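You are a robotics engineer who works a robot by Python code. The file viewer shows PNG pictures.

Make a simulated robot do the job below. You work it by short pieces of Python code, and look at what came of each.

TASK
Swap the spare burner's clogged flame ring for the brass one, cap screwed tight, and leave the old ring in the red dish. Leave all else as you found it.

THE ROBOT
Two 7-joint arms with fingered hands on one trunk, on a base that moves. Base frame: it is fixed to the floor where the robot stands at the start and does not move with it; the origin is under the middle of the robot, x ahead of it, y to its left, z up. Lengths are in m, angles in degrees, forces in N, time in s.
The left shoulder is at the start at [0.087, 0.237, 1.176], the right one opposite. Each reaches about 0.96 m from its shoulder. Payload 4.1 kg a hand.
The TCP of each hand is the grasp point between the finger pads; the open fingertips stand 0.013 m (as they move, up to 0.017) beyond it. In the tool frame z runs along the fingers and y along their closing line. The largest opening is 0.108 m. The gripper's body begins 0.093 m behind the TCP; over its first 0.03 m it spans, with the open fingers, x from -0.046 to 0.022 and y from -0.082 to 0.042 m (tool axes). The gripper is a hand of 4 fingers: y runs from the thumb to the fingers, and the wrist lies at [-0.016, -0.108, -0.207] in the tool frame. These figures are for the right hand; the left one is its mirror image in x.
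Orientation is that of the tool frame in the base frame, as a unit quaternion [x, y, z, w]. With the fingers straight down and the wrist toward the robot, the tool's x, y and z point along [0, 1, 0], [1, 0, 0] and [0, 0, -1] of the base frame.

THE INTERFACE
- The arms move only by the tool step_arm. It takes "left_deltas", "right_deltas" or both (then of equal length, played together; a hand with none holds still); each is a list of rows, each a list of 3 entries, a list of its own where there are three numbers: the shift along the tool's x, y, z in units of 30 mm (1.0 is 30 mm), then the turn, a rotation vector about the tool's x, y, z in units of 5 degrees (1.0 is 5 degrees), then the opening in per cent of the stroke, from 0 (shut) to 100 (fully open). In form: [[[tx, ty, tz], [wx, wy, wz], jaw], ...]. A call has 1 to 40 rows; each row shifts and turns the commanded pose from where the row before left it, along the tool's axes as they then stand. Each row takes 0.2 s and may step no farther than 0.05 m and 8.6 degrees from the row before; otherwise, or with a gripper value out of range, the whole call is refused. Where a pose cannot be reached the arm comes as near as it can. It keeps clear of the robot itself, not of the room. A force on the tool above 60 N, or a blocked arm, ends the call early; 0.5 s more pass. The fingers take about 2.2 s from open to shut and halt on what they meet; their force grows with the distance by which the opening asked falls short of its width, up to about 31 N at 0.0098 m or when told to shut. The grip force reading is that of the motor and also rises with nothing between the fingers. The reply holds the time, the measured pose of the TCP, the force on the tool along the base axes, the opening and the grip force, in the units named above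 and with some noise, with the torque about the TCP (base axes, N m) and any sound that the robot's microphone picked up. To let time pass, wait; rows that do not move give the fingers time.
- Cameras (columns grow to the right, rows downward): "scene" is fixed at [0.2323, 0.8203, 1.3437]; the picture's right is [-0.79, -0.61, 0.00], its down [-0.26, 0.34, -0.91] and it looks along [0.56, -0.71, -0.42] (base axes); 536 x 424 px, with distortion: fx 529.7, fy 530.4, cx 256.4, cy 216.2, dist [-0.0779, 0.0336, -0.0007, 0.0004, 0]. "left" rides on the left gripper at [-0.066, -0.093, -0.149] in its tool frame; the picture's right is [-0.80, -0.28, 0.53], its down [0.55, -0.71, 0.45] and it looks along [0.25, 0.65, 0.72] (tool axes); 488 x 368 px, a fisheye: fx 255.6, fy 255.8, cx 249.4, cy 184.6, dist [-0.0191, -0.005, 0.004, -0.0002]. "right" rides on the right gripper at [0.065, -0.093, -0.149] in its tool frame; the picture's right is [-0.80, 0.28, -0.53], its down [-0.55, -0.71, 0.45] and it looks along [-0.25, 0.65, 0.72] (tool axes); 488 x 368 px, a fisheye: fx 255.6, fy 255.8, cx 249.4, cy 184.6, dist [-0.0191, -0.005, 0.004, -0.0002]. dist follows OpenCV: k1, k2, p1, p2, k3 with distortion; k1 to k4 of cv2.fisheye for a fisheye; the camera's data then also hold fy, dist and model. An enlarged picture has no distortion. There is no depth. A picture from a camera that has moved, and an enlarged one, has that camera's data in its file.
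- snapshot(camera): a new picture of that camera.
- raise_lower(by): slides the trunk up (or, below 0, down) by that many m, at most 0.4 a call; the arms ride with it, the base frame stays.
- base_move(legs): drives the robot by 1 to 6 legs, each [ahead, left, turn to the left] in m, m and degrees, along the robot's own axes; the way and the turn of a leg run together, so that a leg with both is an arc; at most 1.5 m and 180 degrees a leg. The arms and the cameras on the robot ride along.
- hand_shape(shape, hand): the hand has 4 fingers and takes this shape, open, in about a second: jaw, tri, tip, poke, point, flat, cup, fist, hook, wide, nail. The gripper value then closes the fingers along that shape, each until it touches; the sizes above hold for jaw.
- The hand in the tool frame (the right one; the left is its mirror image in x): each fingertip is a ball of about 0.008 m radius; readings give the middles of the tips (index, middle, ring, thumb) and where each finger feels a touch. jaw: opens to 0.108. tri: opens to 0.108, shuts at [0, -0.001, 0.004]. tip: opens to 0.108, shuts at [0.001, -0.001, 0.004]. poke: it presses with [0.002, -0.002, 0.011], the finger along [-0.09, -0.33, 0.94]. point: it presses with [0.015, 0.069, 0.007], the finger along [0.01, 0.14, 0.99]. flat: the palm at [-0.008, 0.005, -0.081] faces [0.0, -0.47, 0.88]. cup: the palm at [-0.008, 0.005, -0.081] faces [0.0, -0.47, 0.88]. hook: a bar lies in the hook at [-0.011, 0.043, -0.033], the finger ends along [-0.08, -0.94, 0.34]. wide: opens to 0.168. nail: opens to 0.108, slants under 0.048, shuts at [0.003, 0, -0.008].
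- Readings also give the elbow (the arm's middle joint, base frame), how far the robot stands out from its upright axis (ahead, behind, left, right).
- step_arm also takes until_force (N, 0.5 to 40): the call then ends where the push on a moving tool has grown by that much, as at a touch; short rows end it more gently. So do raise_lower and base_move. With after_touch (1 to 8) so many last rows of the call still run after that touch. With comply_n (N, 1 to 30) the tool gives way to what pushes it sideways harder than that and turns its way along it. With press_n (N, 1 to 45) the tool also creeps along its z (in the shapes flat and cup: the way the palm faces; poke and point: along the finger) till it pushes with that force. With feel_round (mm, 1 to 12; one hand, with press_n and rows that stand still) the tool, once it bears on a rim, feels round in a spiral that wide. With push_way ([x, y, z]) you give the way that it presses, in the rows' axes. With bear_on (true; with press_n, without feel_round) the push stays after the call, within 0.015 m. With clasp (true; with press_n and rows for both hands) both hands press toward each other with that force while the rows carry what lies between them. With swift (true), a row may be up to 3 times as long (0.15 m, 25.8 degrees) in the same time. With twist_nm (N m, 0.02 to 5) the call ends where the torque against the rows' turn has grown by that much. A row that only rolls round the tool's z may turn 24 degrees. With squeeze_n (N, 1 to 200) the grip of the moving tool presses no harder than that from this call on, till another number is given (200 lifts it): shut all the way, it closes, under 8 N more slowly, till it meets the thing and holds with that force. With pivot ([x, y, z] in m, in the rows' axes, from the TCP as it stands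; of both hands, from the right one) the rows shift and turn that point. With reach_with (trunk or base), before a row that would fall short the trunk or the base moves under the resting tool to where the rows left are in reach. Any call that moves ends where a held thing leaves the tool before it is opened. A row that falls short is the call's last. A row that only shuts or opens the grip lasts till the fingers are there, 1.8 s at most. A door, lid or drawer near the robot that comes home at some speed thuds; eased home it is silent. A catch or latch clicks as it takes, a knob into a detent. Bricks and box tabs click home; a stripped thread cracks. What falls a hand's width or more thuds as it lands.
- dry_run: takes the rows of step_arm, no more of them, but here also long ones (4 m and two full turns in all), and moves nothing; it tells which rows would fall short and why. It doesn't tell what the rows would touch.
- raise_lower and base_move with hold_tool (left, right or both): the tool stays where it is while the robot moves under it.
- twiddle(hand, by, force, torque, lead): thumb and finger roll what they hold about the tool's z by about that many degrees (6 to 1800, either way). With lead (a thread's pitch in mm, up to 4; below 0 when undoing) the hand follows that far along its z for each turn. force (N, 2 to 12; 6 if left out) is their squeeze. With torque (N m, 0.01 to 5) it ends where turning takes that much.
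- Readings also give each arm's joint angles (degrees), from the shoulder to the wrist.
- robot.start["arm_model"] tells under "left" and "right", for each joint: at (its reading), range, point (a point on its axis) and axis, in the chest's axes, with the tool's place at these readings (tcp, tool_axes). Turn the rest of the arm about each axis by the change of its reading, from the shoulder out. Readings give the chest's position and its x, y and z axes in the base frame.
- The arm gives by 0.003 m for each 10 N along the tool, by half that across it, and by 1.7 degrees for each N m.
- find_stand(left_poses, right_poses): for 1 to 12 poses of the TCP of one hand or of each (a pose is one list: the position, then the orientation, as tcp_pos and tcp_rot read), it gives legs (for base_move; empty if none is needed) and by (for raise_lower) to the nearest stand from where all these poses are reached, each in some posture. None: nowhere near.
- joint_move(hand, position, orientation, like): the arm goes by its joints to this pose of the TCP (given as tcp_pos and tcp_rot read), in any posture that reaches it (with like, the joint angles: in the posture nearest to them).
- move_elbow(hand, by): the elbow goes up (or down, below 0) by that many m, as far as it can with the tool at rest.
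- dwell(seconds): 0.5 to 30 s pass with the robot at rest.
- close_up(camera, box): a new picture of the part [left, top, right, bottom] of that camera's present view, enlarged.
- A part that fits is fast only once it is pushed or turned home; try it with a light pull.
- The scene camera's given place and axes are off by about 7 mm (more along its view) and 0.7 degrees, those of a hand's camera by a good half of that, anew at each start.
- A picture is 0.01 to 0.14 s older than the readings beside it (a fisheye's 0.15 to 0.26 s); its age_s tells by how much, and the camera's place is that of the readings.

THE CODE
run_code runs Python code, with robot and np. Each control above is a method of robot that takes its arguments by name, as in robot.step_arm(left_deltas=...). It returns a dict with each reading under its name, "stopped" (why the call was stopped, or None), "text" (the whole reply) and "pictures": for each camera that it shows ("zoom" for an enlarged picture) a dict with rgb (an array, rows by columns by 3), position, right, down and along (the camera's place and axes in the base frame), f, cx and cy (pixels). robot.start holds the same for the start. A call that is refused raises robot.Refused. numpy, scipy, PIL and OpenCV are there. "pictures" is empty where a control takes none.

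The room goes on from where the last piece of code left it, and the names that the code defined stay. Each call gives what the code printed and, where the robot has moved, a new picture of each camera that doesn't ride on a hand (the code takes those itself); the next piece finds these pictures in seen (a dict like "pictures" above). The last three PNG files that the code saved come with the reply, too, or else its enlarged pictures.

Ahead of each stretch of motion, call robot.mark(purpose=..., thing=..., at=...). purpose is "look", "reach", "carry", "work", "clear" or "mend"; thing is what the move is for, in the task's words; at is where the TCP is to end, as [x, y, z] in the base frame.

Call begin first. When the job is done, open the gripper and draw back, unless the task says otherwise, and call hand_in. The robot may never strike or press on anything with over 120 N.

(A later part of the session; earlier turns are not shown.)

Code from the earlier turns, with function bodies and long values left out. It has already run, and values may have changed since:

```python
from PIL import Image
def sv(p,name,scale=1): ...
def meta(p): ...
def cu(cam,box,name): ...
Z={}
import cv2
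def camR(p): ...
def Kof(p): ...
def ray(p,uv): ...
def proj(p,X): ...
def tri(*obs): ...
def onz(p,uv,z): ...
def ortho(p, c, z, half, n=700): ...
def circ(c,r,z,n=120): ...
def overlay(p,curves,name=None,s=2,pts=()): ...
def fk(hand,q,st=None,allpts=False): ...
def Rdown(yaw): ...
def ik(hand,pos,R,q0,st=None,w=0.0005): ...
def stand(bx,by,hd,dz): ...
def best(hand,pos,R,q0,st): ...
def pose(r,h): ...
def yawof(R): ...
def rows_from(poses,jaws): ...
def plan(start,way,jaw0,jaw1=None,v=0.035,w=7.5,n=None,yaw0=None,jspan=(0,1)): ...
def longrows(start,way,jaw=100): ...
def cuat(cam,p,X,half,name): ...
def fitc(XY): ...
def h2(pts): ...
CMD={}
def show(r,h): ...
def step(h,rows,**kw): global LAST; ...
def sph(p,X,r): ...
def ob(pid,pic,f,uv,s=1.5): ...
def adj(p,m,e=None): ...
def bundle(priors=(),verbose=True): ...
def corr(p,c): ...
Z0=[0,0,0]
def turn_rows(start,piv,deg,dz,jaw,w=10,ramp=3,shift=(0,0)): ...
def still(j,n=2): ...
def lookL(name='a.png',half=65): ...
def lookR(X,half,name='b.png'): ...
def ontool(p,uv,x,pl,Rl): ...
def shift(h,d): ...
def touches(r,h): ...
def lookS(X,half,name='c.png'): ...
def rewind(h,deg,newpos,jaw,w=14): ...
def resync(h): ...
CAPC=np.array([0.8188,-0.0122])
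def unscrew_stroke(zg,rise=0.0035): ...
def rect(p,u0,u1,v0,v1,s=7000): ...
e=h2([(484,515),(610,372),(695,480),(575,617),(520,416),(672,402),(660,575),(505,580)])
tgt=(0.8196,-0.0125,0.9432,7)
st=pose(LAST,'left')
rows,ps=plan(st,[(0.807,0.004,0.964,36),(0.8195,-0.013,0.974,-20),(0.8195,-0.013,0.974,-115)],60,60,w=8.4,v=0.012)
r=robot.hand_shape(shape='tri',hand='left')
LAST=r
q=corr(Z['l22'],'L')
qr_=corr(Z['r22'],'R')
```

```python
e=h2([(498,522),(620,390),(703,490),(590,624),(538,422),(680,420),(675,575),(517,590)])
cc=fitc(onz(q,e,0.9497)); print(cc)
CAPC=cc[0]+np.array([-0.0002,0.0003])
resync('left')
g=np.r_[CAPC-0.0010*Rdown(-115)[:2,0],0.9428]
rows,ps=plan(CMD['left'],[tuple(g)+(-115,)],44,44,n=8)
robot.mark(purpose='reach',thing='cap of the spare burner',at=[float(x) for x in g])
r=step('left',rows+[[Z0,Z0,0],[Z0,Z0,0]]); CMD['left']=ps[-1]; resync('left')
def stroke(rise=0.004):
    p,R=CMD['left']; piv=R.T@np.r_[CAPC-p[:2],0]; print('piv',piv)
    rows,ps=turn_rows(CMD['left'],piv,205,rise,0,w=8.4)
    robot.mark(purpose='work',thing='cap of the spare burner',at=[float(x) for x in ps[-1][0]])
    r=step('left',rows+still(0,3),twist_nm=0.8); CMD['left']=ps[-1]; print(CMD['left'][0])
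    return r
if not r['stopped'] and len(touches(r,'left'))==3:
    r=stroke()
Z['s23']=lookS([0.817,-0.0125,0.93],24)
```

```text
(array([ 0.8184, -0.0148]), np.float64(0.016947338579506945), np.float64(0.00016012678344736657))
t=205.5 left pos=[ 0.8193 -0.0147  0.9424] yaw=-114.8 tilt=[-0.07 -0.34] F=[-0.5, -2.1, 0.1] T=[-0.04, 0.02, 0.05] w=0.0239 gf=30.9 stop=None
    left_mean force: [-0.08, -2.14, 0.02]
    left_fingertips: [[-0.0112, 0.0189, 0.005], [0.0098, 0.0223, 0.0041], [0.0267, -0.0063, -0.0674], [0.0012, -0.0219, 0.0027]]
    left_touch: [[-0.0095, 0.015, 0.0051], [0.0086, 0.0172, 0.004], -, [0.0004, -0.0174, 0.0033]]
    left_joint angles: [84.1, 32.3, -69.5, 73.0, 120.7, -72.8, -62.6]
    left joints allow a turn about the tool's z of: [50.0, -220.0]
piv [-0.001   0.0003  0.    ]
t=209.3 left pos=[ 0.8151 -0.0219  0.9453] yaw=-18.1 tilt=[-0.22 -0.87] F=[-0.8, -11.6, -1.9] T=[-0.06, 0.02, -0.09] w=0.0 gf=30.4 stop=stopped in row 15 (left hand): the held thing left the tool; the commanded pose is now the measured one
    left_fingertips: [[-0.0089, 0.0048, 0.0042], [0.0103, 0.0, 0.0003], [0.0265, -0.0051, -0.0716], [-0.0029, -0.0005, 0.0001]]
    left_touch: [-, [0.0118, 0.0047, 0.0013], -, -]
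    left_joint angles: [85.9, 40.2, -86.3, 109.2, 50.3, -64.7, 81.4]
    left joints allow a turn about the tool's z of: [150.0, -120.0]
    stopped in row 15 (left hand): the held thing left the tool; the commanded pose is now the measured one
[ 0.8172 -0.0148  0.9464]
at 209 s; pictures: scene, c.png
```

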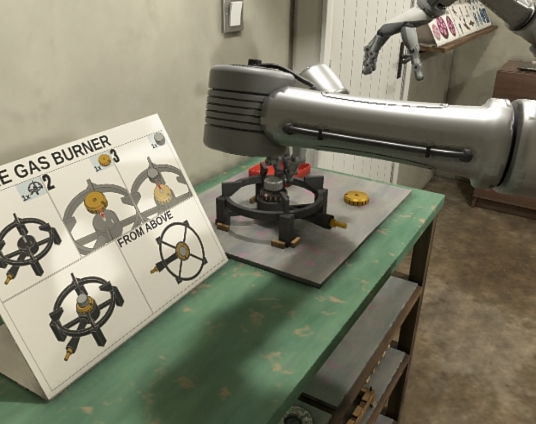

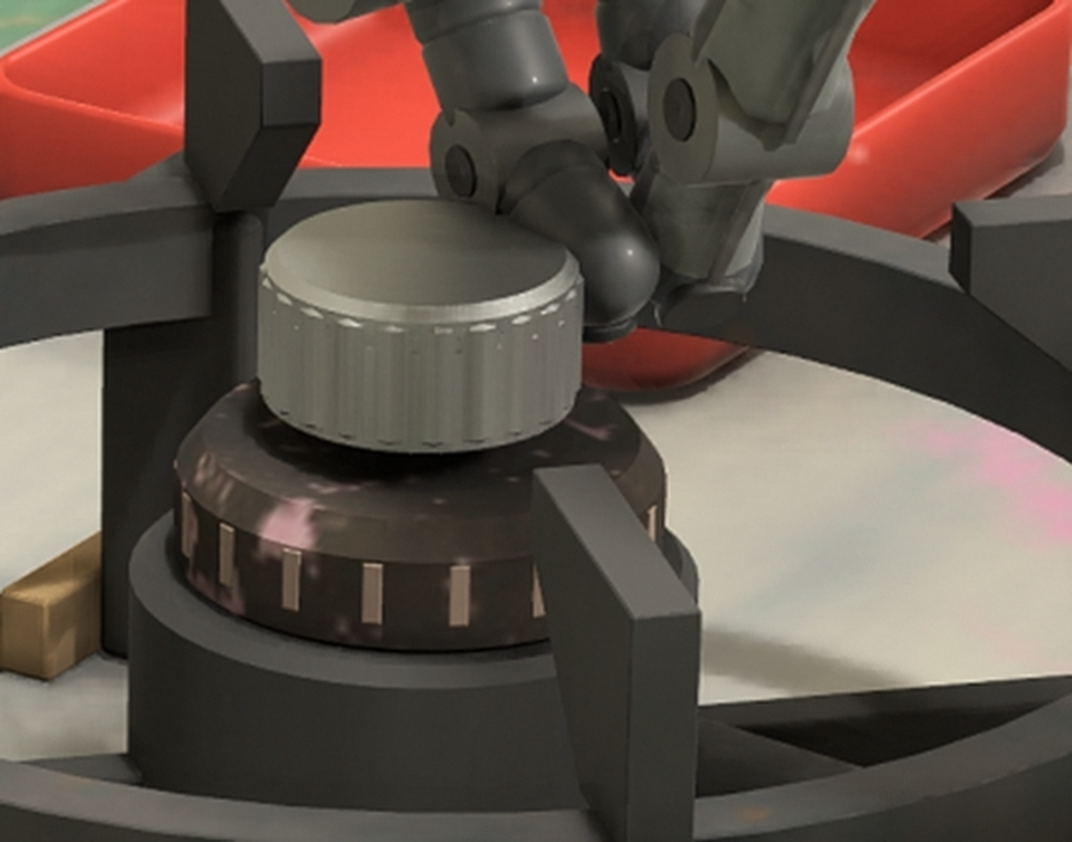

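```python
print(r['text'])
P6,Z['l24']=lookL('a.png',80)
P7=robot.snapshot(camera='right')['pictures']['right']; sv(P7,'b.png',2)
Z['r24']=cuat('right',P7,[0.82,0.005,0.94],30,'c.png')
```

```text
t: 209.3
left_tcp_pos: [0.8151, -0.0219, 0.9453]
left_tcp_rot: [0.81, 0.587, -0.006, 0.005]
left_ft_force: [-0.8, -11.6, -1.9]
left_ft_torque: [-0.06, 0.02, -0.09]
left_grip_width: 0.0
left_grip_force: 30.4
left_shape: tri
left_fingertips: [[-0.0089, 0.0048, 0.0042], [0.0103, 0.0, 0.0003], [0.0265, -0.0051, -0.0716], [-0.0029, -0.0005, 0.0001]]
left_touch: [-, [0.0118, 0.0047, 0.0013], -, -]
left_joint angles: [85.9, 40.2, -86.3, 109.2, 50.3, -64.7, 81.4]
left_elbow: [0.6068, 0.3579, 1.1938]
right_tcp_pos: [0.7347, -0.3034, 1.1355]
right_tcp_rot: [0.707, 0.707, 0.001, -0.002]
right_ft_force: [0.5, -0.5, 0.8]
right_ft_torque: [0.0, -0.01, 0.02]
right_grip_width: 0.1077
right_grip_force: 0.0
right_shape: jaw
right_fingertips: [[0.0094, 0.062, 0.0036], [-0.0107, 0.0617, 0.0042], [-0.0279, 0.0624, 0.0001], [-0.0071, -0.061, 0.0022]]
right_joint angles: [64.3, 75.8, -28.2, 106.9, -104.7, 92.2, -139.0]
right_elbow: [0.4427, -0.5589, 1.2035]
left joints allow a turn about the tool's z of: [150.0, -120.0]
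trunk travel left (down, up): [-0.67, 0.27]
robot x, y, heading: [0.1513, -0.0009, 0.0]
stands out: [0.715, 0.289, 0.422, 0.643]
chest position: [0.1558, -0.0024, 1.1631]
chest axes: [[1.0, 0.0003, -0.0039], [-0.0003, 1.0, 0.0024], [0.0039, -0.0024, 1.0]]
stopped in row 15 (left hand): the held thing left the tool; the commanded pose is now the measured one
at 210 s; pictures: a.png, b.png, c.png
```

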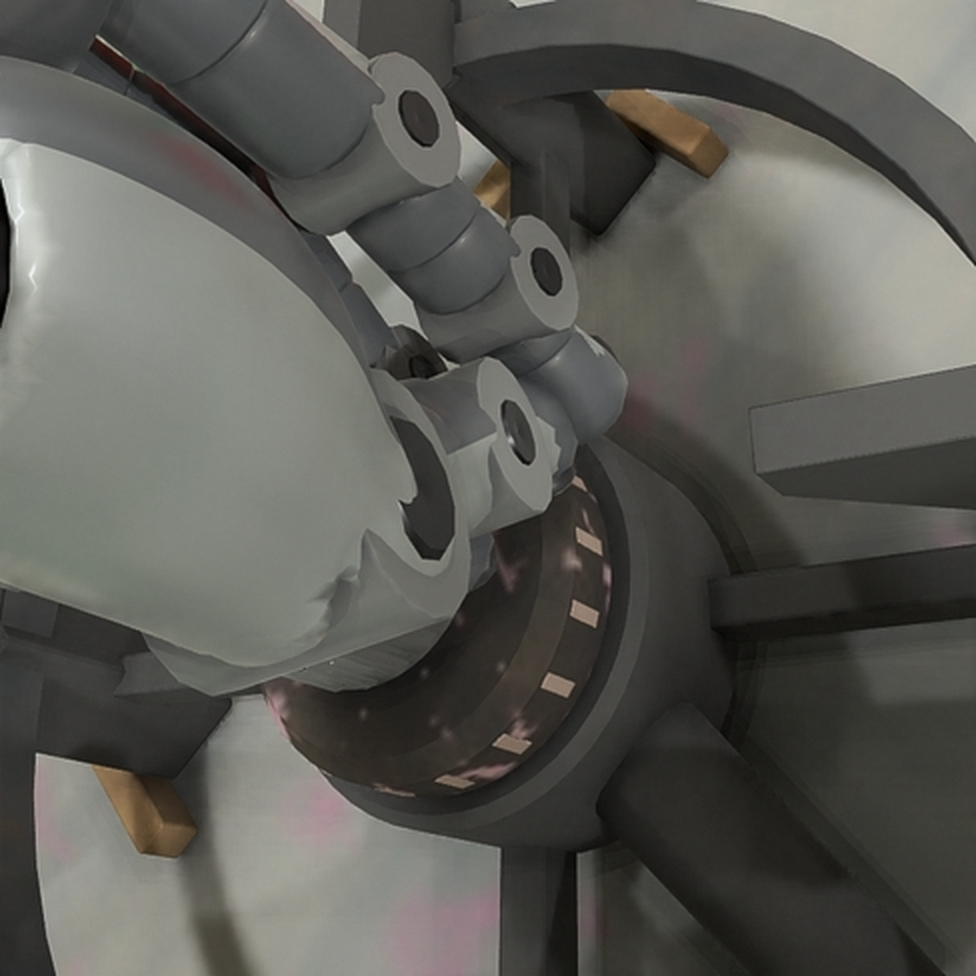

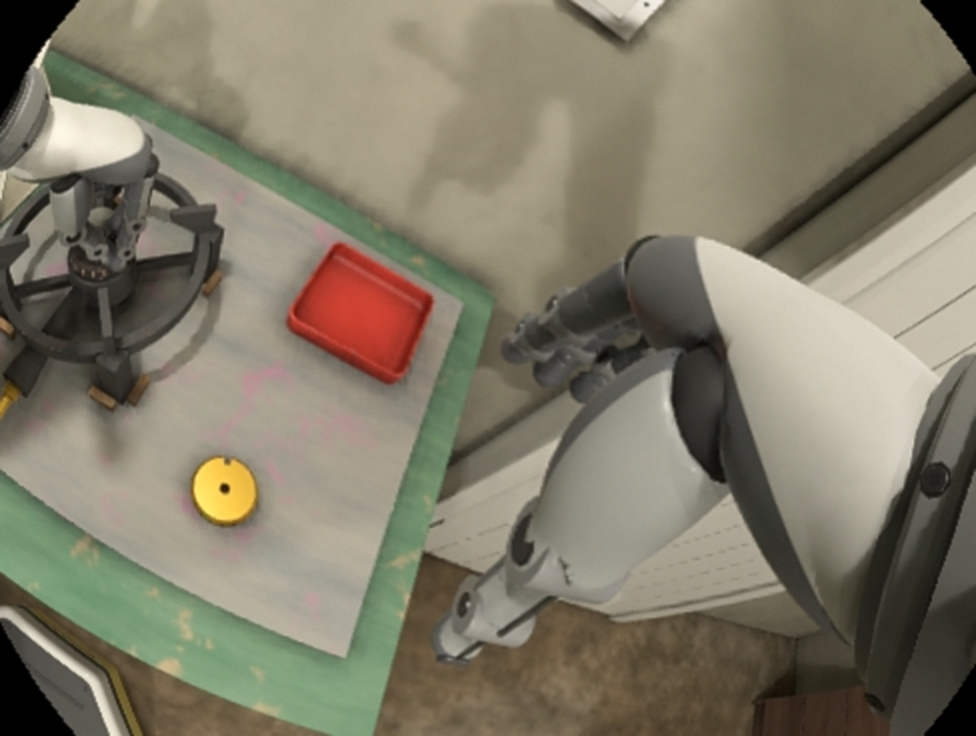

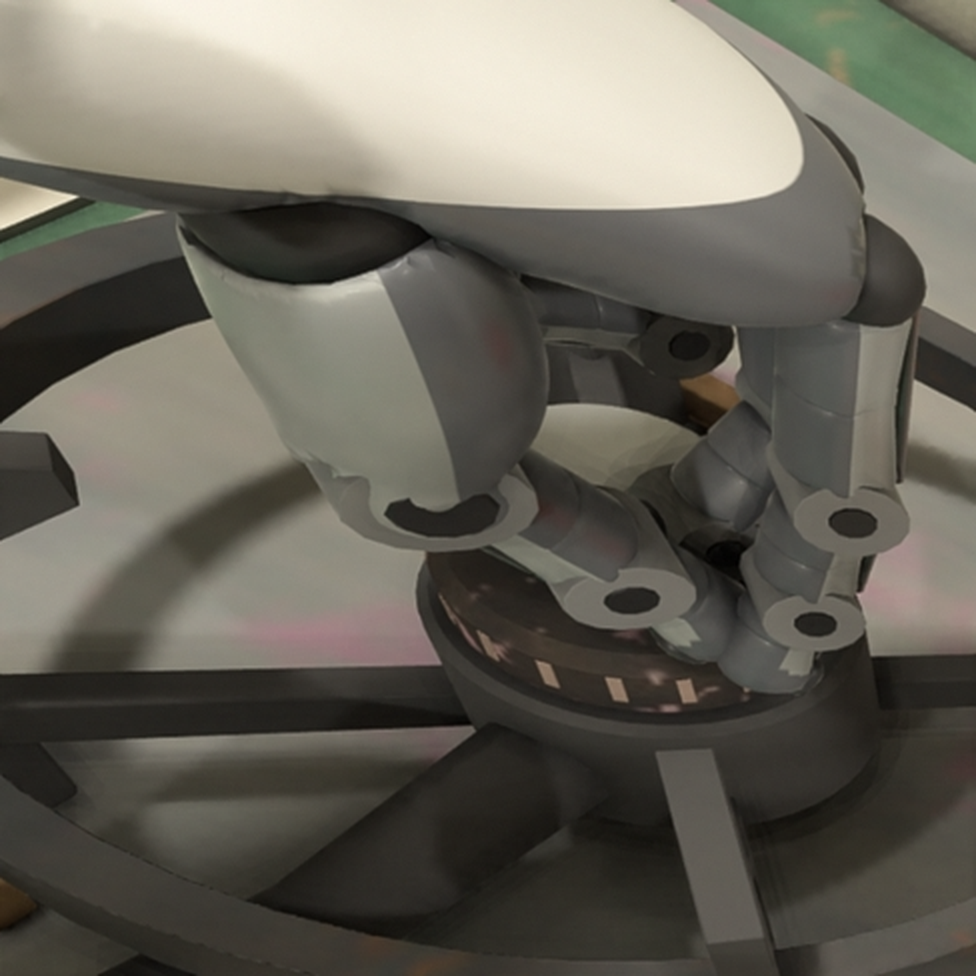

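```python
def gray(p): return cv2.GaussianBlur(cv2.cvtColor(np.asarray(p['rgb']).astype(np.uint8),cv2.COLOR_RGB2GRAY).astype(np.float32),(0,0),0.6)
# ring slots (bright rectangles) and cap bottom edge, scene pictures
def slots(p,approx):
    g=gray(p); out=[]
    for u,v in h2(approx):
        u0,v0=int(round(u)),int(round(v)); w=g[v0-19:v0+20,u0-8:u0+9]
        t=np.clip((w-np.percentile(w,20))/(np.percentile(w,85)-np.percentile(w,20)),0,1); t=np.clip((t-0.3)/0.4,0,1)
        yy,xx=np.mgrid[-19:20,-8:9]; out.append((u0+(t*xx).sum()/t.sum(),v0+(t*yy).sum()/t.sum()))
    return np.array(out)
def edgev(p,us,v0,sgn,h=9):
    g=gray(p); out=[]
    for u,v in zip(us,v0):
        u=int(round(u));v=int(round(v)); col=g[v-h:v+h+1,u-1:u+2].mean(1); d=sgn*np.gradient(col); i=np.argmax(d[1:-1])+1
        o=(d[i-1]-d[i+1])/(2*(d[i-1]-2*d[i]+d[i+1])); out.append((u,v-h+i+o))
    return np.array(out)
data={'s_b2':([(468,541),(551,542)],(510,206)),'s9':([(546,564),(633,566)],(595,206)),'s16':([(537,566),(624,567)],(590,180)),'s21':([(545,558),(631,560)],(595,168)),'s23':([(372,594),(459,596)],(420,198))}
for k,(sl,top) in data.items():
    q=corr(Z[k],'S'); s=slots(Z[k],sl); W=onz(q,s,0.9165)
    mid=W.mean(0); t=W[1]-W[0]; nrm=np.array([-t[1],t[0],0])/np.linalg.norm(t)
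    if nrm[1]>0: nrm=-nrm
    if k=='s_b2': n0=nrm; off=np.array([0.8181,-0.0145,0.9165])-mid
    c=mid+off
    u,v=h2(top); e=edgev(Z[k],[u-6,u,u+6],[v]*3,1,5)
    d=ray(q,e[1]); dh=d[:2]/np.linalg.norm(d[:2]); far=c[:2]+0.0169*dh
    zt=q['position'][2]+d[2]*((far-q['position'][:2])@dh)/np.linalg.norm(d[:2])
    print(k,c[:2],'captop',round(zt,5),np.degrees(np.arctan2(nrm[1],nrm[0])).round(1),e[:,1])
```

```text
s_b2 [ 0.8181 -0.0145] captop 0.94465 -51.8 [102.0151 102.0243 102.307 ]
s9 [ 0.8179 -0.0128] captop 0.94607 -50.6 [102.8472 102.8384 102.9742]
s16 [ 0.8186 -0.0119] captop 0.94961 -50.4 [89.33   89.3713 89.6621]
s21 [ 0.8192 -0.0142] captop 0.94931 -51.6 [86.5323 87.2447 86.9605]
s23 [0.8288 0.0066] captop 0.94999 -53.8 [ 99.8164  99.8894 100.2153]
at 210 s; pictures: none, as the robot has not moved
```

```python
cen={'s_b2':(0.8181,-0.0145),'s9':(0.8179,-0.0128),'s16':(0.8186,-0.0119),'s21':(0.8192,-0.0142),'s23':(0.8288,0.0066)}
ims=[]
for k,zt in [('s16',0.9496),('s21',0.9498),('s23',0.9500)]:
    q=corr(Z[k],'S'); c=cen[k]
    im=overlay(q,[circ(c,0.0169,zt),circ(c,0.0188,zt-0.0178),circ(c,0.0284,0.9110)],None,s=4)
    uv=(proj(q,[c[0],c[1],0.935])[0]*4).astype(int)
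    Image.fromarray(im[max(0,uv[1]-380):uv[1]+560,uv[0]-520:uv[0]+520]).save({'s16':'a','s21':'b','s23':'c'}[k]+'.png')
```

```text
at 210 s; pictures: a.png, b.png, c.png
```

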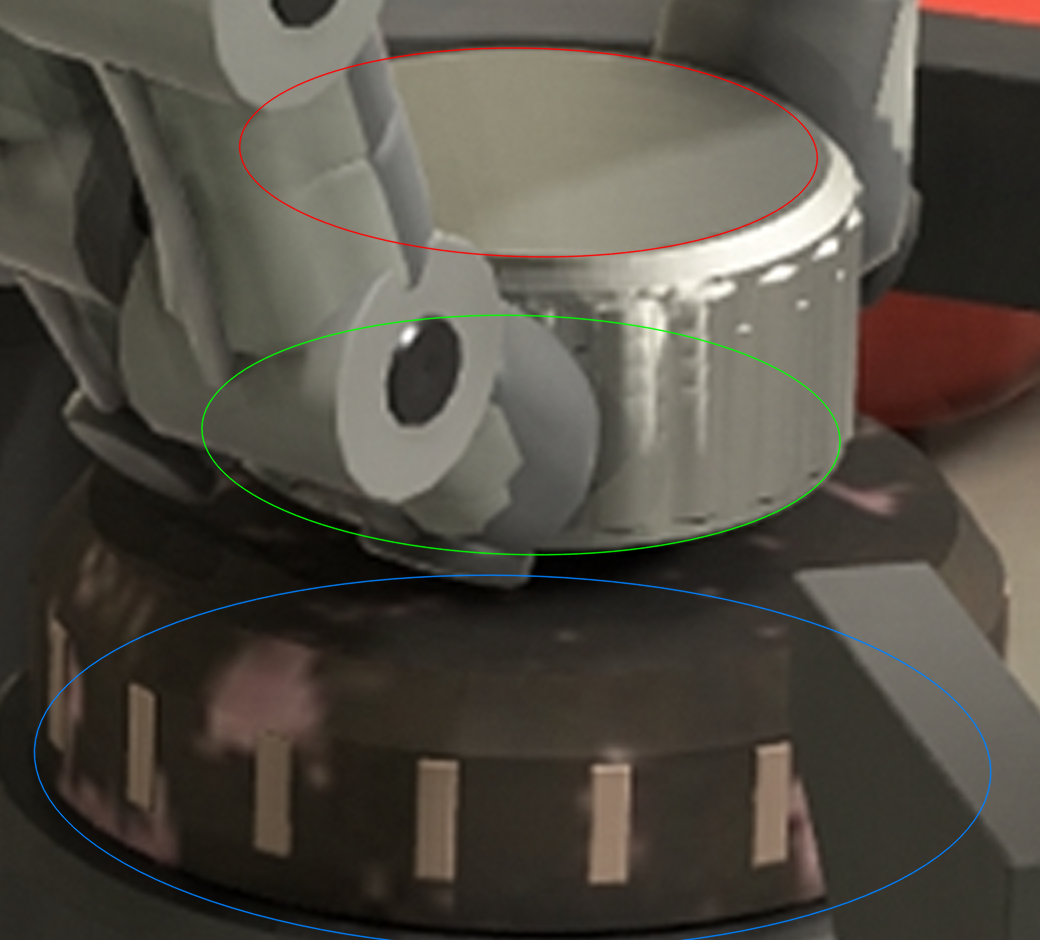

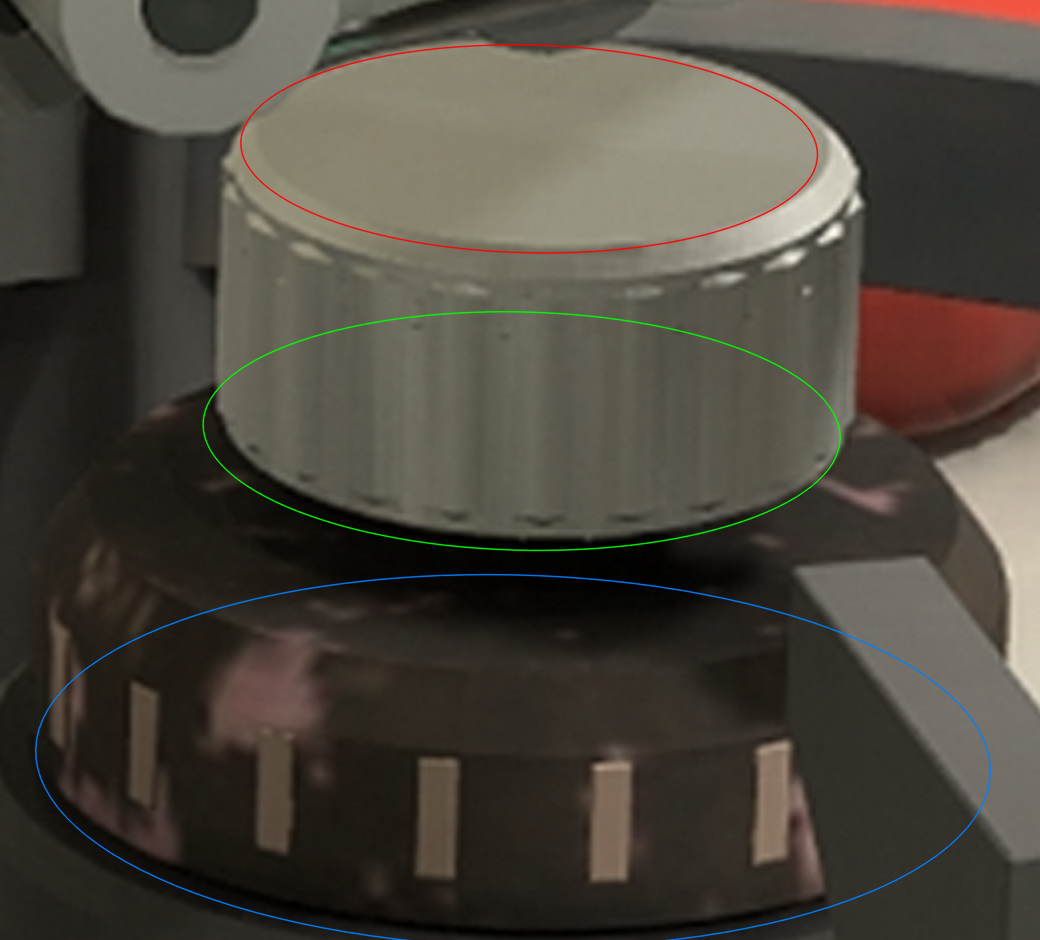

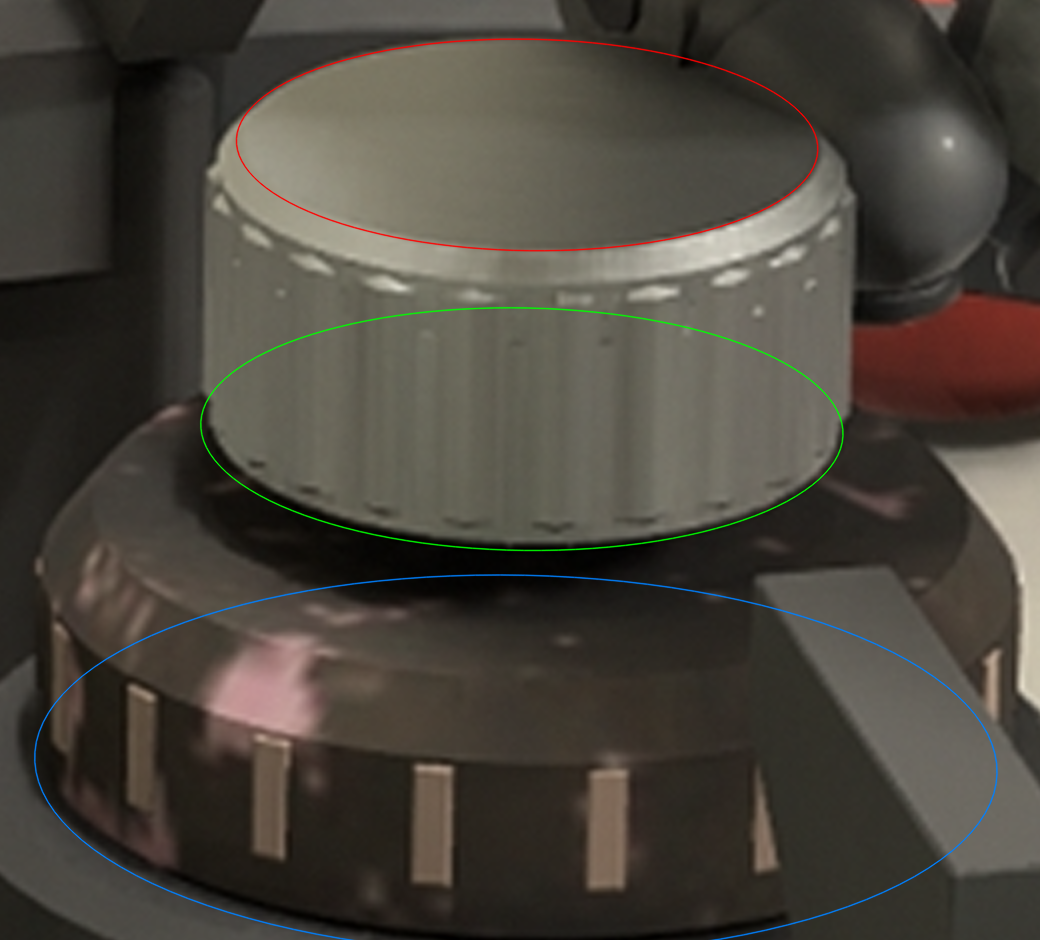

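```python
st=pose(LAST,'left')
CAPC=np.array([0.829,0.0063])
p0=st[0]
rows,ps=plan(st,[(p0[0]-0.001,p0[1]-0.006,p0[2]+0.006,-18),(p0[0],p0[1]-0.004,0.968,-24),(0.828,0.0067,0.972,-110)],0,50,w=8.4,v=0.008,jspan=(0.2,0.55))
print(len(rows),robot.dry_run(left_deltas=rows)['text'])
robot.mark(purpose='mend',thing='cap of the spare burner',at=[0.828,0.0067,0.972])
r=step('left',rows+still(50,1)); CMD['left']=ps[-1]
_,Z['l25']=lookL(None,80); q=corr(Z['l25'],'L')
overlay(q,[circ(CAPC,0.0168,0.950)],'a.png')
_,Z['r25']=lookR([0.829,0.006,0.935],22,None); qr_=corr(Z['r25'],'R')
overlay(qr_,[circ(CAPC,0.0168,0.950)],'b.png')
Z['s25']=lookS([0.829,0.006,0.93],24,None)
overlay(corr(Z['s25'],'S'),[circ(CAPC,0.0168,0.950)],'c.png')
```

```text
16 every row is in reach
left fingertips at the last pose, as now bent (base frame): [[0.818, 0.008, 0.966], [0.843, 0.015, 0.976], [0.856, 0.005, 1.042], [0.826, 0.01, 0.972]]
t=213.6 left pos=[0.8296 0.01   0.9714] yaw=-109.5 tilt=[ 0.09 -0.13] F=[0.5, -0.5, -0.2] T=[-0.01, -0.03, 0.0] w=0.0532 gf=0.1 stop=None
    left_fingertips: [[-0.0095, 0.0346, 0.0044], [0.0098, 0.035, 0.0041], [0.0266, -0.0074, -0.0601], [0.0036, -0.0347, 0.0027]]
    left_joint angles: [84.7, 36.0, -67.7, 75.0, 120.0, -72.7, -57.7]
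    left joints allow a turn about the tool's z of: [50.0, -220.0]
at 214 s; pictures: scene, a.png, b.png, c.png
```

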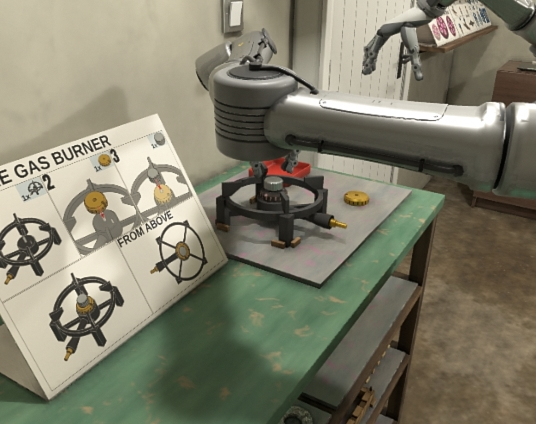

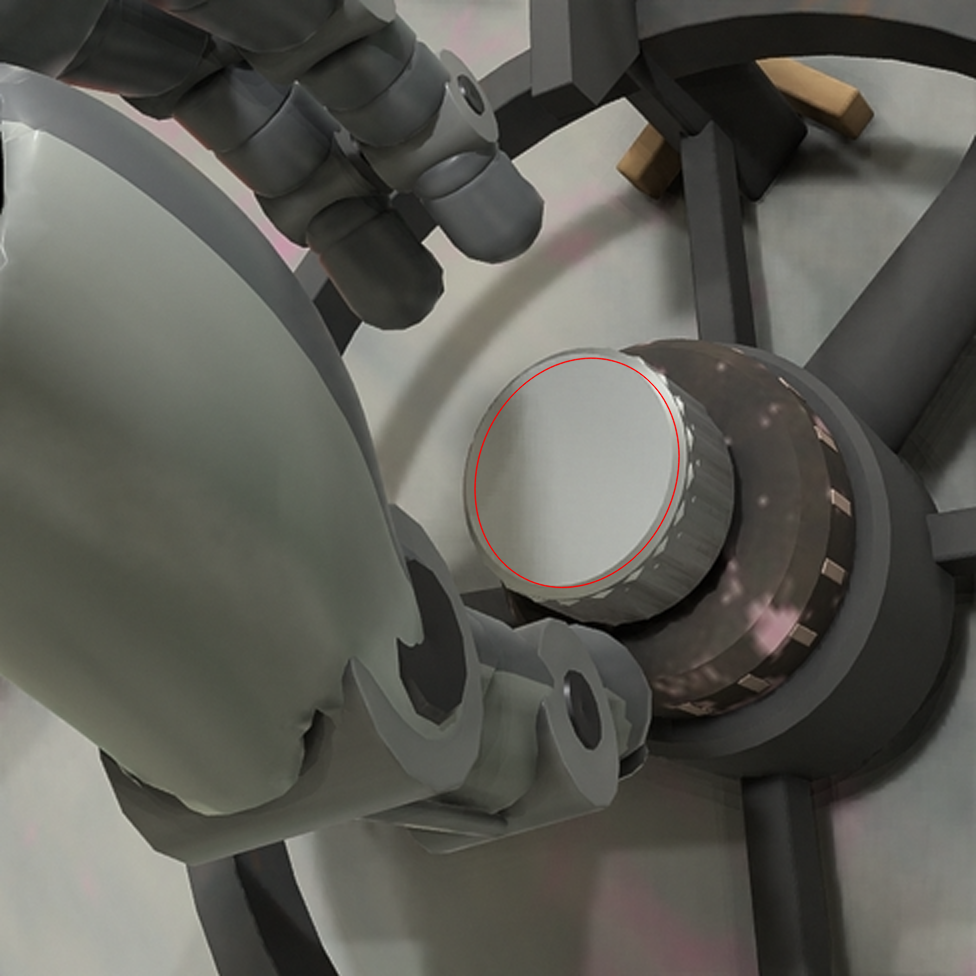

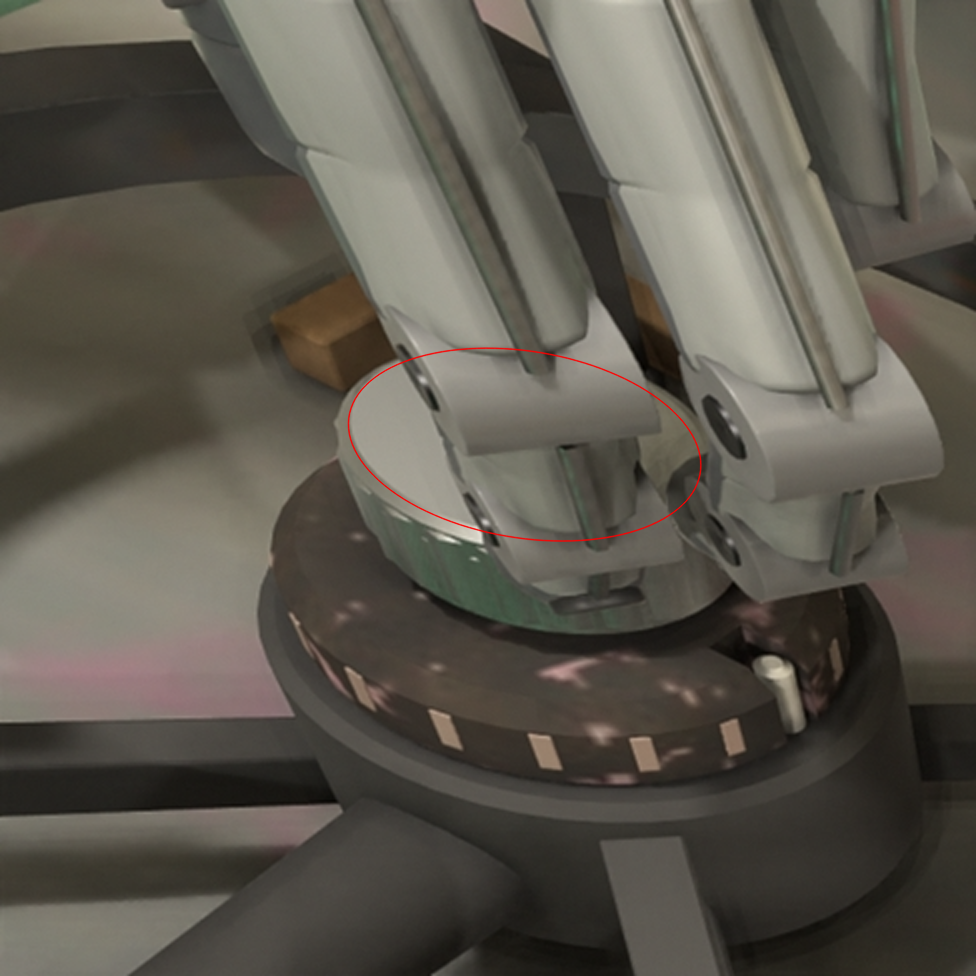

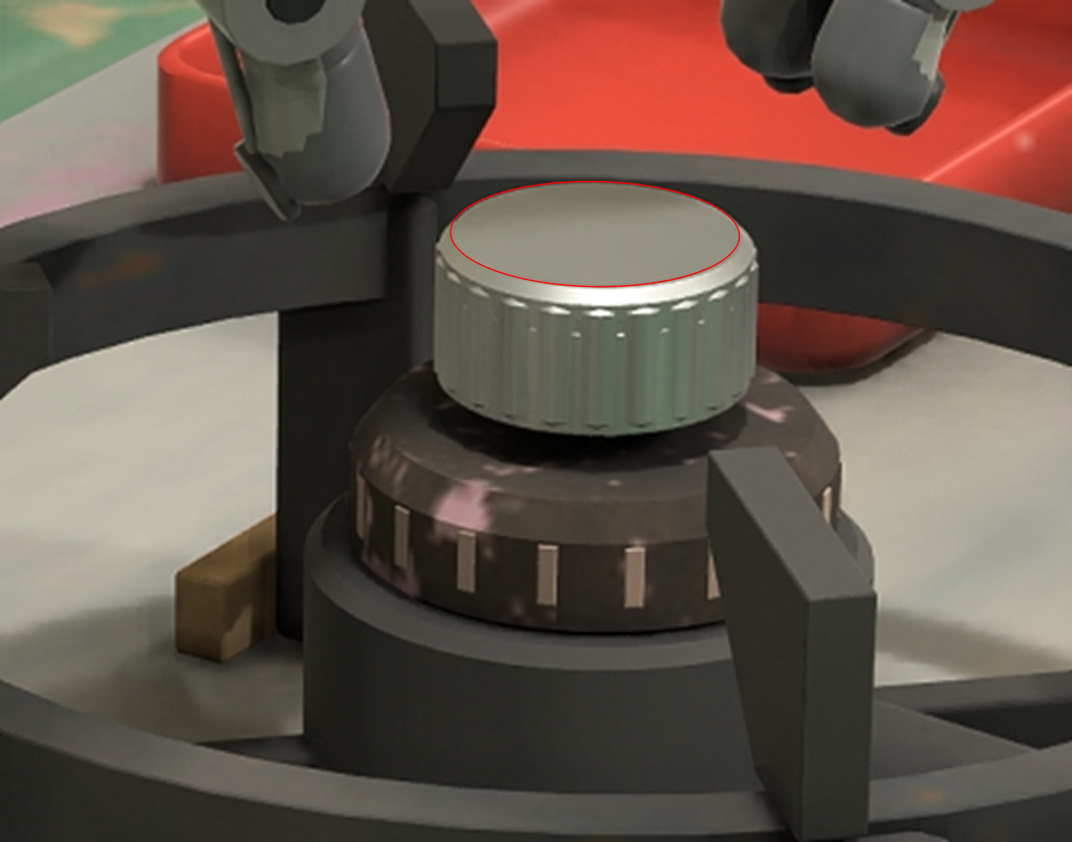

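```python
CAPC=np.array([0.8293,0.0061]); JG=21
CMD['left']=pose(LAST,'left')
g=np.r_[CAPC-0.0008*Rdown(-110)[:2,0],0.9435]
rows,ps=plan(CMD['left'],[tuple(g)+(-110,)],50,44,n=7)
robot.mark(purpose='mend',thing='cap of the spare burner',at=[float(x) for x in g])
r=step('left',rows+[[Z0,Z0,JG]]+still(JG,2)); CMD['left']=ps[-1]
print(fitc(touches(r,'left')))
_,Z['l26']=lookL(None,65); q=corr(Z['l26'],'L')
overlay(q,[circ(CAPC,0.0168,0.950)],'a.png')
```

```text
t=216.9 left pos=[0.8291 0.0073 0.9429] yaw=-109.7 tilt=[0.13 0.09] F=[0.5, 4.0, 0.0] T=[0.02, -0.02, 0.03] w=0.0273 gf=18.0 stop=None
    left_mean force: [1.8, 3.6, -0.03]
    left_fingertips: [[-0.0094, 0.0211, 0.0034], [0.0103, 0.0219, 0.0037], [0.0269, -0.006, -0.0693], [0.0011, -0.0235, 0.003]]
    left_touch: [[-0.007, 0.0173, 0.0043], [0.0067, 0.0172, 0.0036], -, [0.0025, -0.0165, 0.0034]]
    left_joint angles: [82.6, 34.8, -68.1, 74.8, 118.2, -71.5, -58.6]
    left joints allow a turn about the tool's z of: [50.0, -220.0]
(array([-0.0003,  0.001 ]), np.float64(0.017675044049731855), np.float64(3.469446951953614e-18))
at 217 s; pictures: scene, a.png
```

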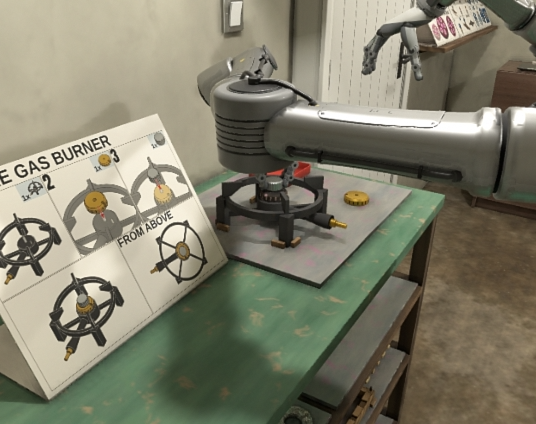

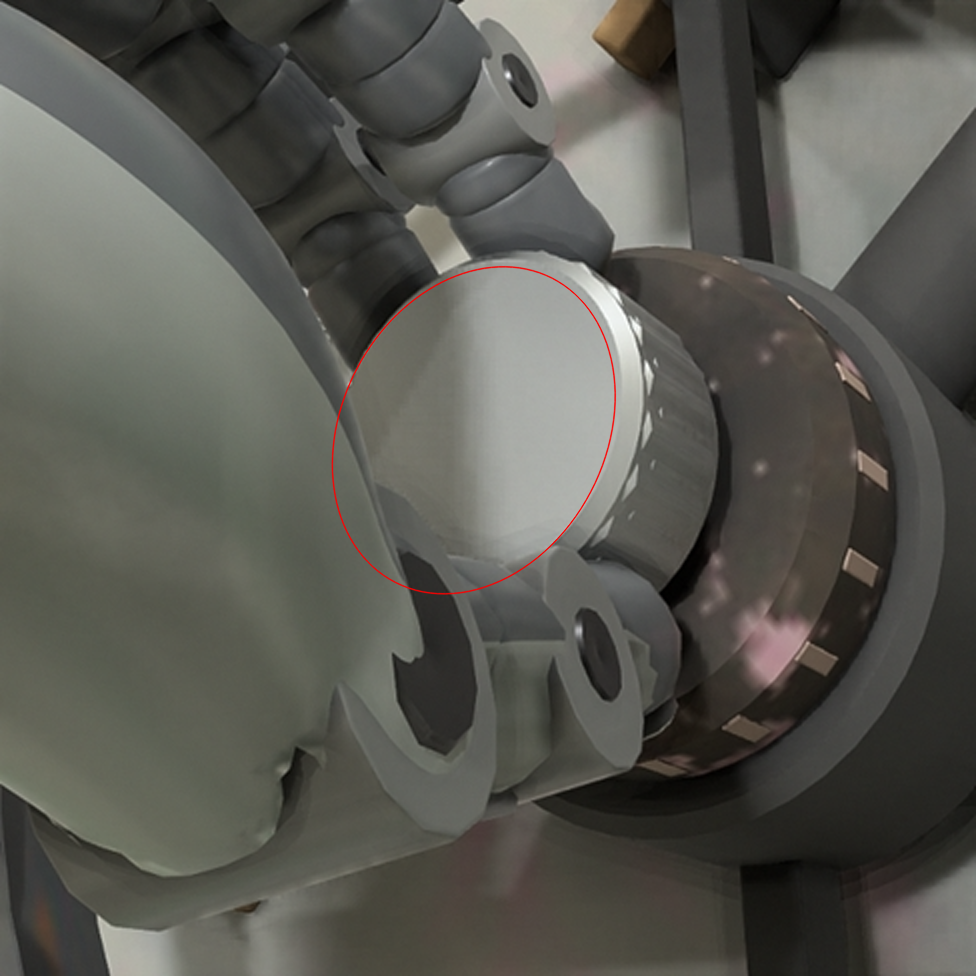

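```python
CMD['left']=(pose(LAST,'left')[0],Rdown(-110))
rows,ps=turn_rows(CMD['left'],(0.0,0.0005,0),45,0.0015,JG,w=6,shift=(0.0003,0.0005))
robot.mark(purpose='work',thing='cap of the spare burner',at=[float(x) for x in ps[-1][0]])
r=step('left',rows+still(JG,2),twist_nm=0.18); CMD['left']=ps[-1]
Z['s27']=lookS([0.829,0.006,0.93],24,None)
overlay(corr(Z['s27'],'S'),[circ(CAPC,0.0168,0.950)],'c.png')
_,Z['l27']=lookL(None,65); q=corr(Z['l27'],'L')
overlay(q,[circ(CAPC,0.0168,0.950)],'a.png')
```

```text
t=219.8 left pos=[0.829  0.0065 0.9437] yaw=-65.0 tilt=[0.11 0.02] F=[-0.2, 3.0, -4.1] T=[0.04, -0.03, -0.03] w=0.0289 gf=19.5 stop=None
    left_mean force: [0.24, 2.6, -3.57]
    left_fingertips: [[-0.0094, 0.0211, 0.0034], [0.0103, 0.0219, 0.0037], [0.0275, -0.0041, -0.0708], [0.0011, -0.0235, 0.003]]
    left_touch: [[-0.0066, 0.0167, 0.0038], [0.0068, 0.018, 0.0044], -, [0.0017, -0.0168, 0.0026]]
    left_joint angles: [88.7, 46.1, -86.6, 100.1, 89.4, -39.7, 8.4]
    left joints allow a turn about the tool's z of: [100.0, -200.0]
at 220 s; pictures: scene, c.png, a.png
```

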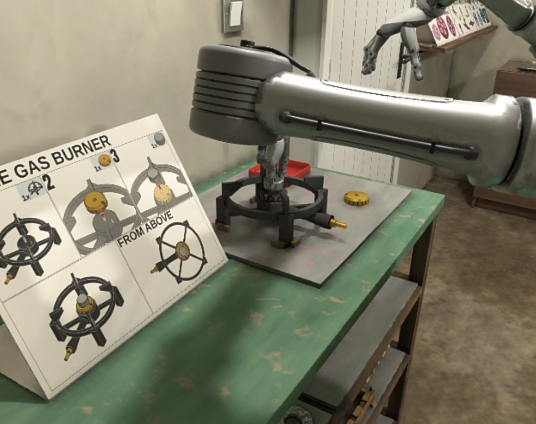

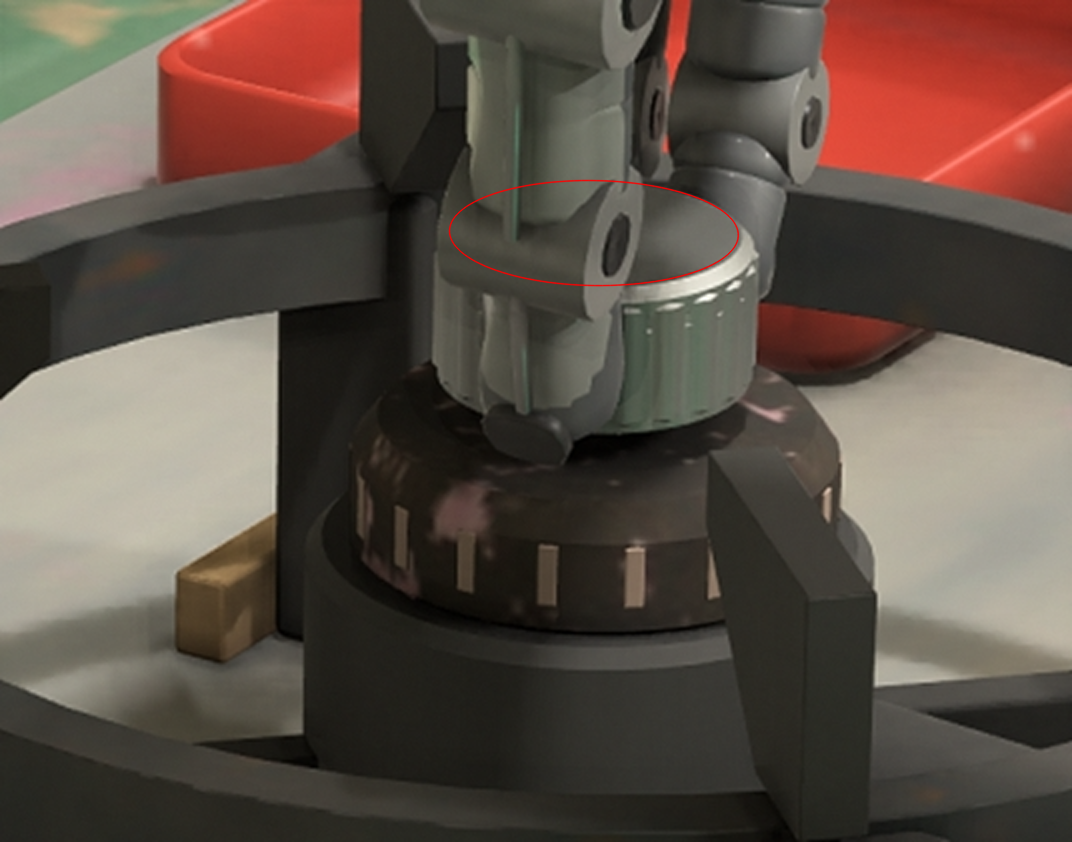

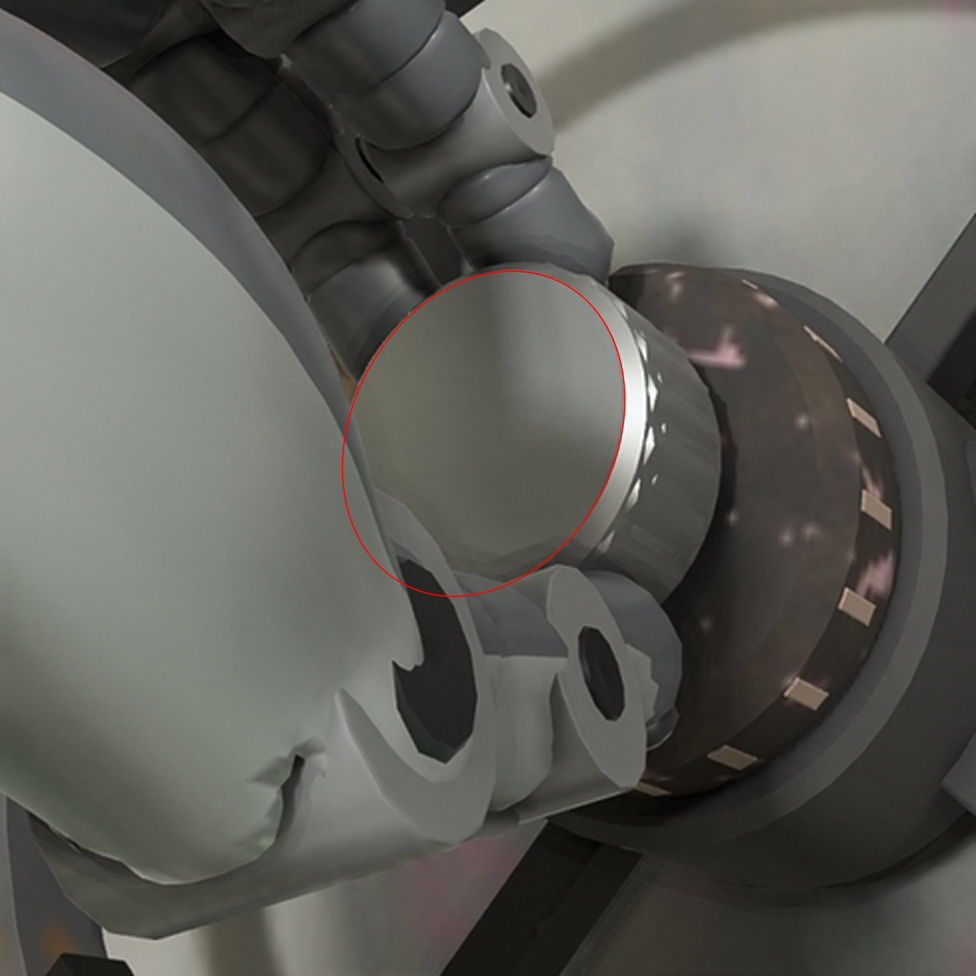

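```python
rows,ps=turn_rows(CMD['left'],(0.0003,0.0003,0),155,0.0012,JG,w=8.4,shift=(0.0006,0.0003))
print(robot.dry_run(left_deltas=rows)['text'].split('\n')[0])
robot.mark(purpose='work',thing='cap of the spare burner',at=[float(x) for x in ps[-1][0]])
r=step('left',rows+still(JG,3),twist_nm=0.25); CMD['left']=ps[-1]; print(CMD['left'][0])
Z['s28']=lookS([0.829,0.006,0.93],24,None)
overlay(corr(Z['s28'],'S'),[circ(CAPC,0.0168,0.950)],'c.png')
```

```text
every row is in reach
t=225.1 left pos=[0.8301 0.0057 0.946 ] yaw=89.9 tilt=[0. 0.] F=[0.0, 0.3, -1.0] T=[0.0, 0.0, 0.04] w=0.0294 gf=20.1 stop=None
    left_mean force: [0.19, 0.17, -1.09]
    left_fingertips: [[-0.0097, 0.0224, 0.0033], [0.0092, 0.0232, 0.0038], [0.0275, -0.0041, -0.0708], [0.001, -0.0216, 0.0029]]
    left_touch: [[-0.0072, 0.0177, 0.0037], [0.0059, 0.0173, 0.0036], -, [0.0007, -0.0173, 0.0033]]
    left_joint angles: [106.5, 14.7, -104.8, 72.0, 104.0, -99.5, 160.6]
    left joints allow a turn about the tool's z of: [140.0, -40.0]
[0.8303 0.0076 0.9456]
at 225 s; pictures: scene, c.png
```

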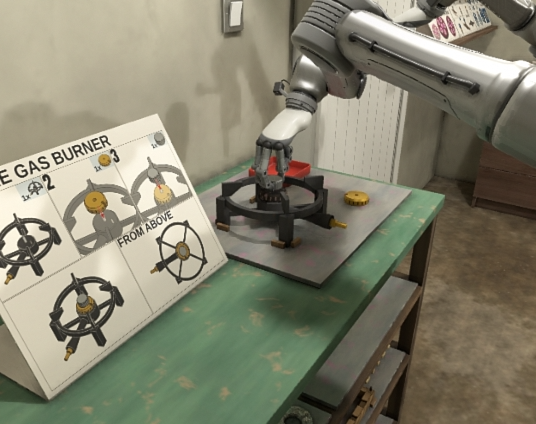

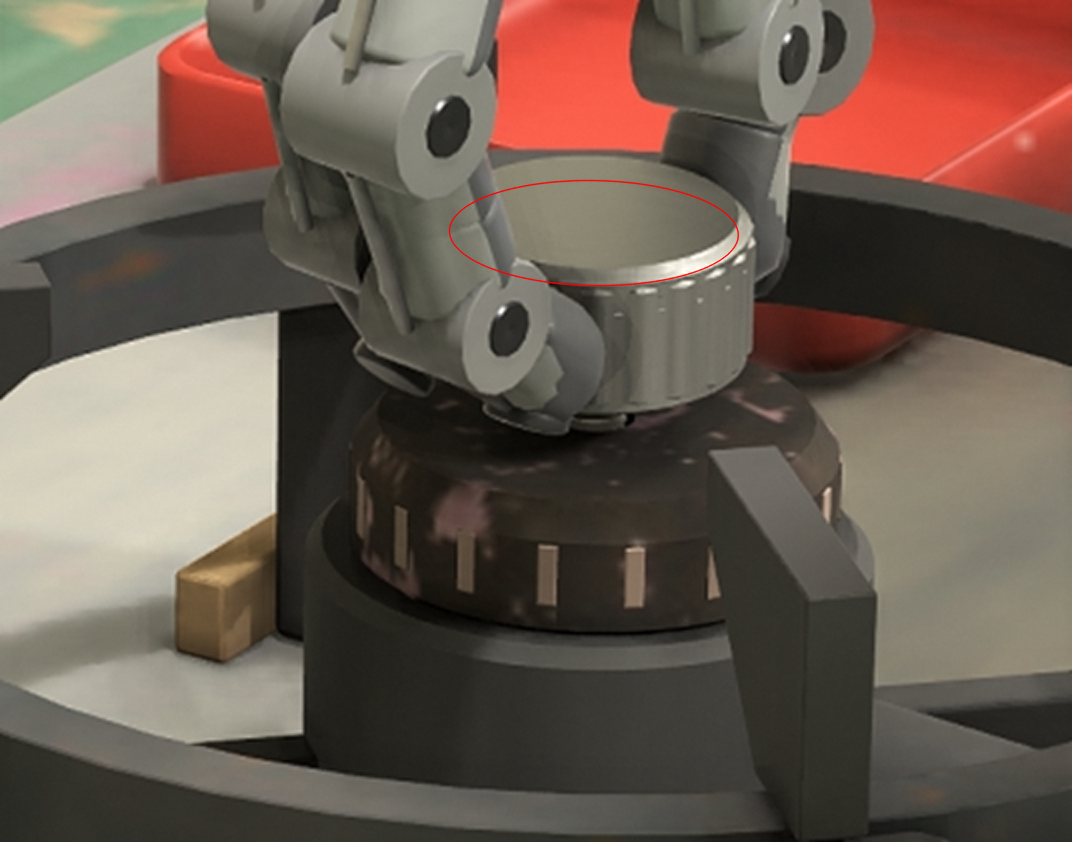

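```python
_,Z['l28']=lookL(None,65); REF_L=dict(LAST)
CMD['left']=(pose(LAST,'left')[0],Rdown(90))
p0=CMD['left'][0]
rows,ps=plan(CMD['left'],[(p0[0],p0[1],p0[2]+0.018,90)],JG,JG,n=4,yaw0=90)
robot.mark(purpose='carry',thing='cap of the spare burner',at=[float(p0[0]),float(p0[1]),float(p0[2]+0.018)])
r=step('left',rows,until_force=5); CMD['left']=ps[-1]
Z['s29']=lookS([0.829,0.006,0.935],24,'c.png')
_,Z['l29']=lookL('a.png',65)
rows,ps=plan(CMD['left'],[(0.80,0.035,1.0,78),(0.65,0.21,1.01,15)],JG,JG,yaw0=90,v=0.03)
print(len(rows),robot.dry_run(left_deltas=rows)['text'])
```

```text
t=226.4 left pos=[0.8305 0.0063 0.9641] yaw=89.9 tilt=[0. 0.] F=[0.3, 0.1, -0.8] T=[0.01, 0.01, 0.04] w=0.0294 gf=19.9 stop=None
    left_fingertips: [[-0.0097, 0.0224, 0.0033], [0.0092, 0.0232, 0.0038], [0.0275, -0.0041, -0.0708], [0.001, -0.0216, 0.0029]]
    left_touch: [[-0.0071, 0.0168, 0.0045], [0.0056, 0.0179, 0.0046], -, [0.0009, -0.0173, 0.0026]]
    left_joint angles: [109.6, 14.9, -107.1, 71.9, 107.3, -98.5, 159.2]
    left joints allow a turn about the tool's z of: [140.0, -40.0]
13 left hand would fall short: row 11, 12, 13 (row 11: joint 3, 4 at its end (1 is at the shoulder); short by 0.011 m and 2.0 degrees; another posture of the arm reaches the last pose; with reach_with the robot looks for a place from which the rows are in reach)
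left fingertips at the last pose, as now bent (base frame): [[0.674, 0.207, 1.007], [0.67, 0.225, 1.007], [0.639, 0.235, 1.082], [0.628, 0.206, 1.008]]
at 226 s; pictures: scene, c.png, a.png
```

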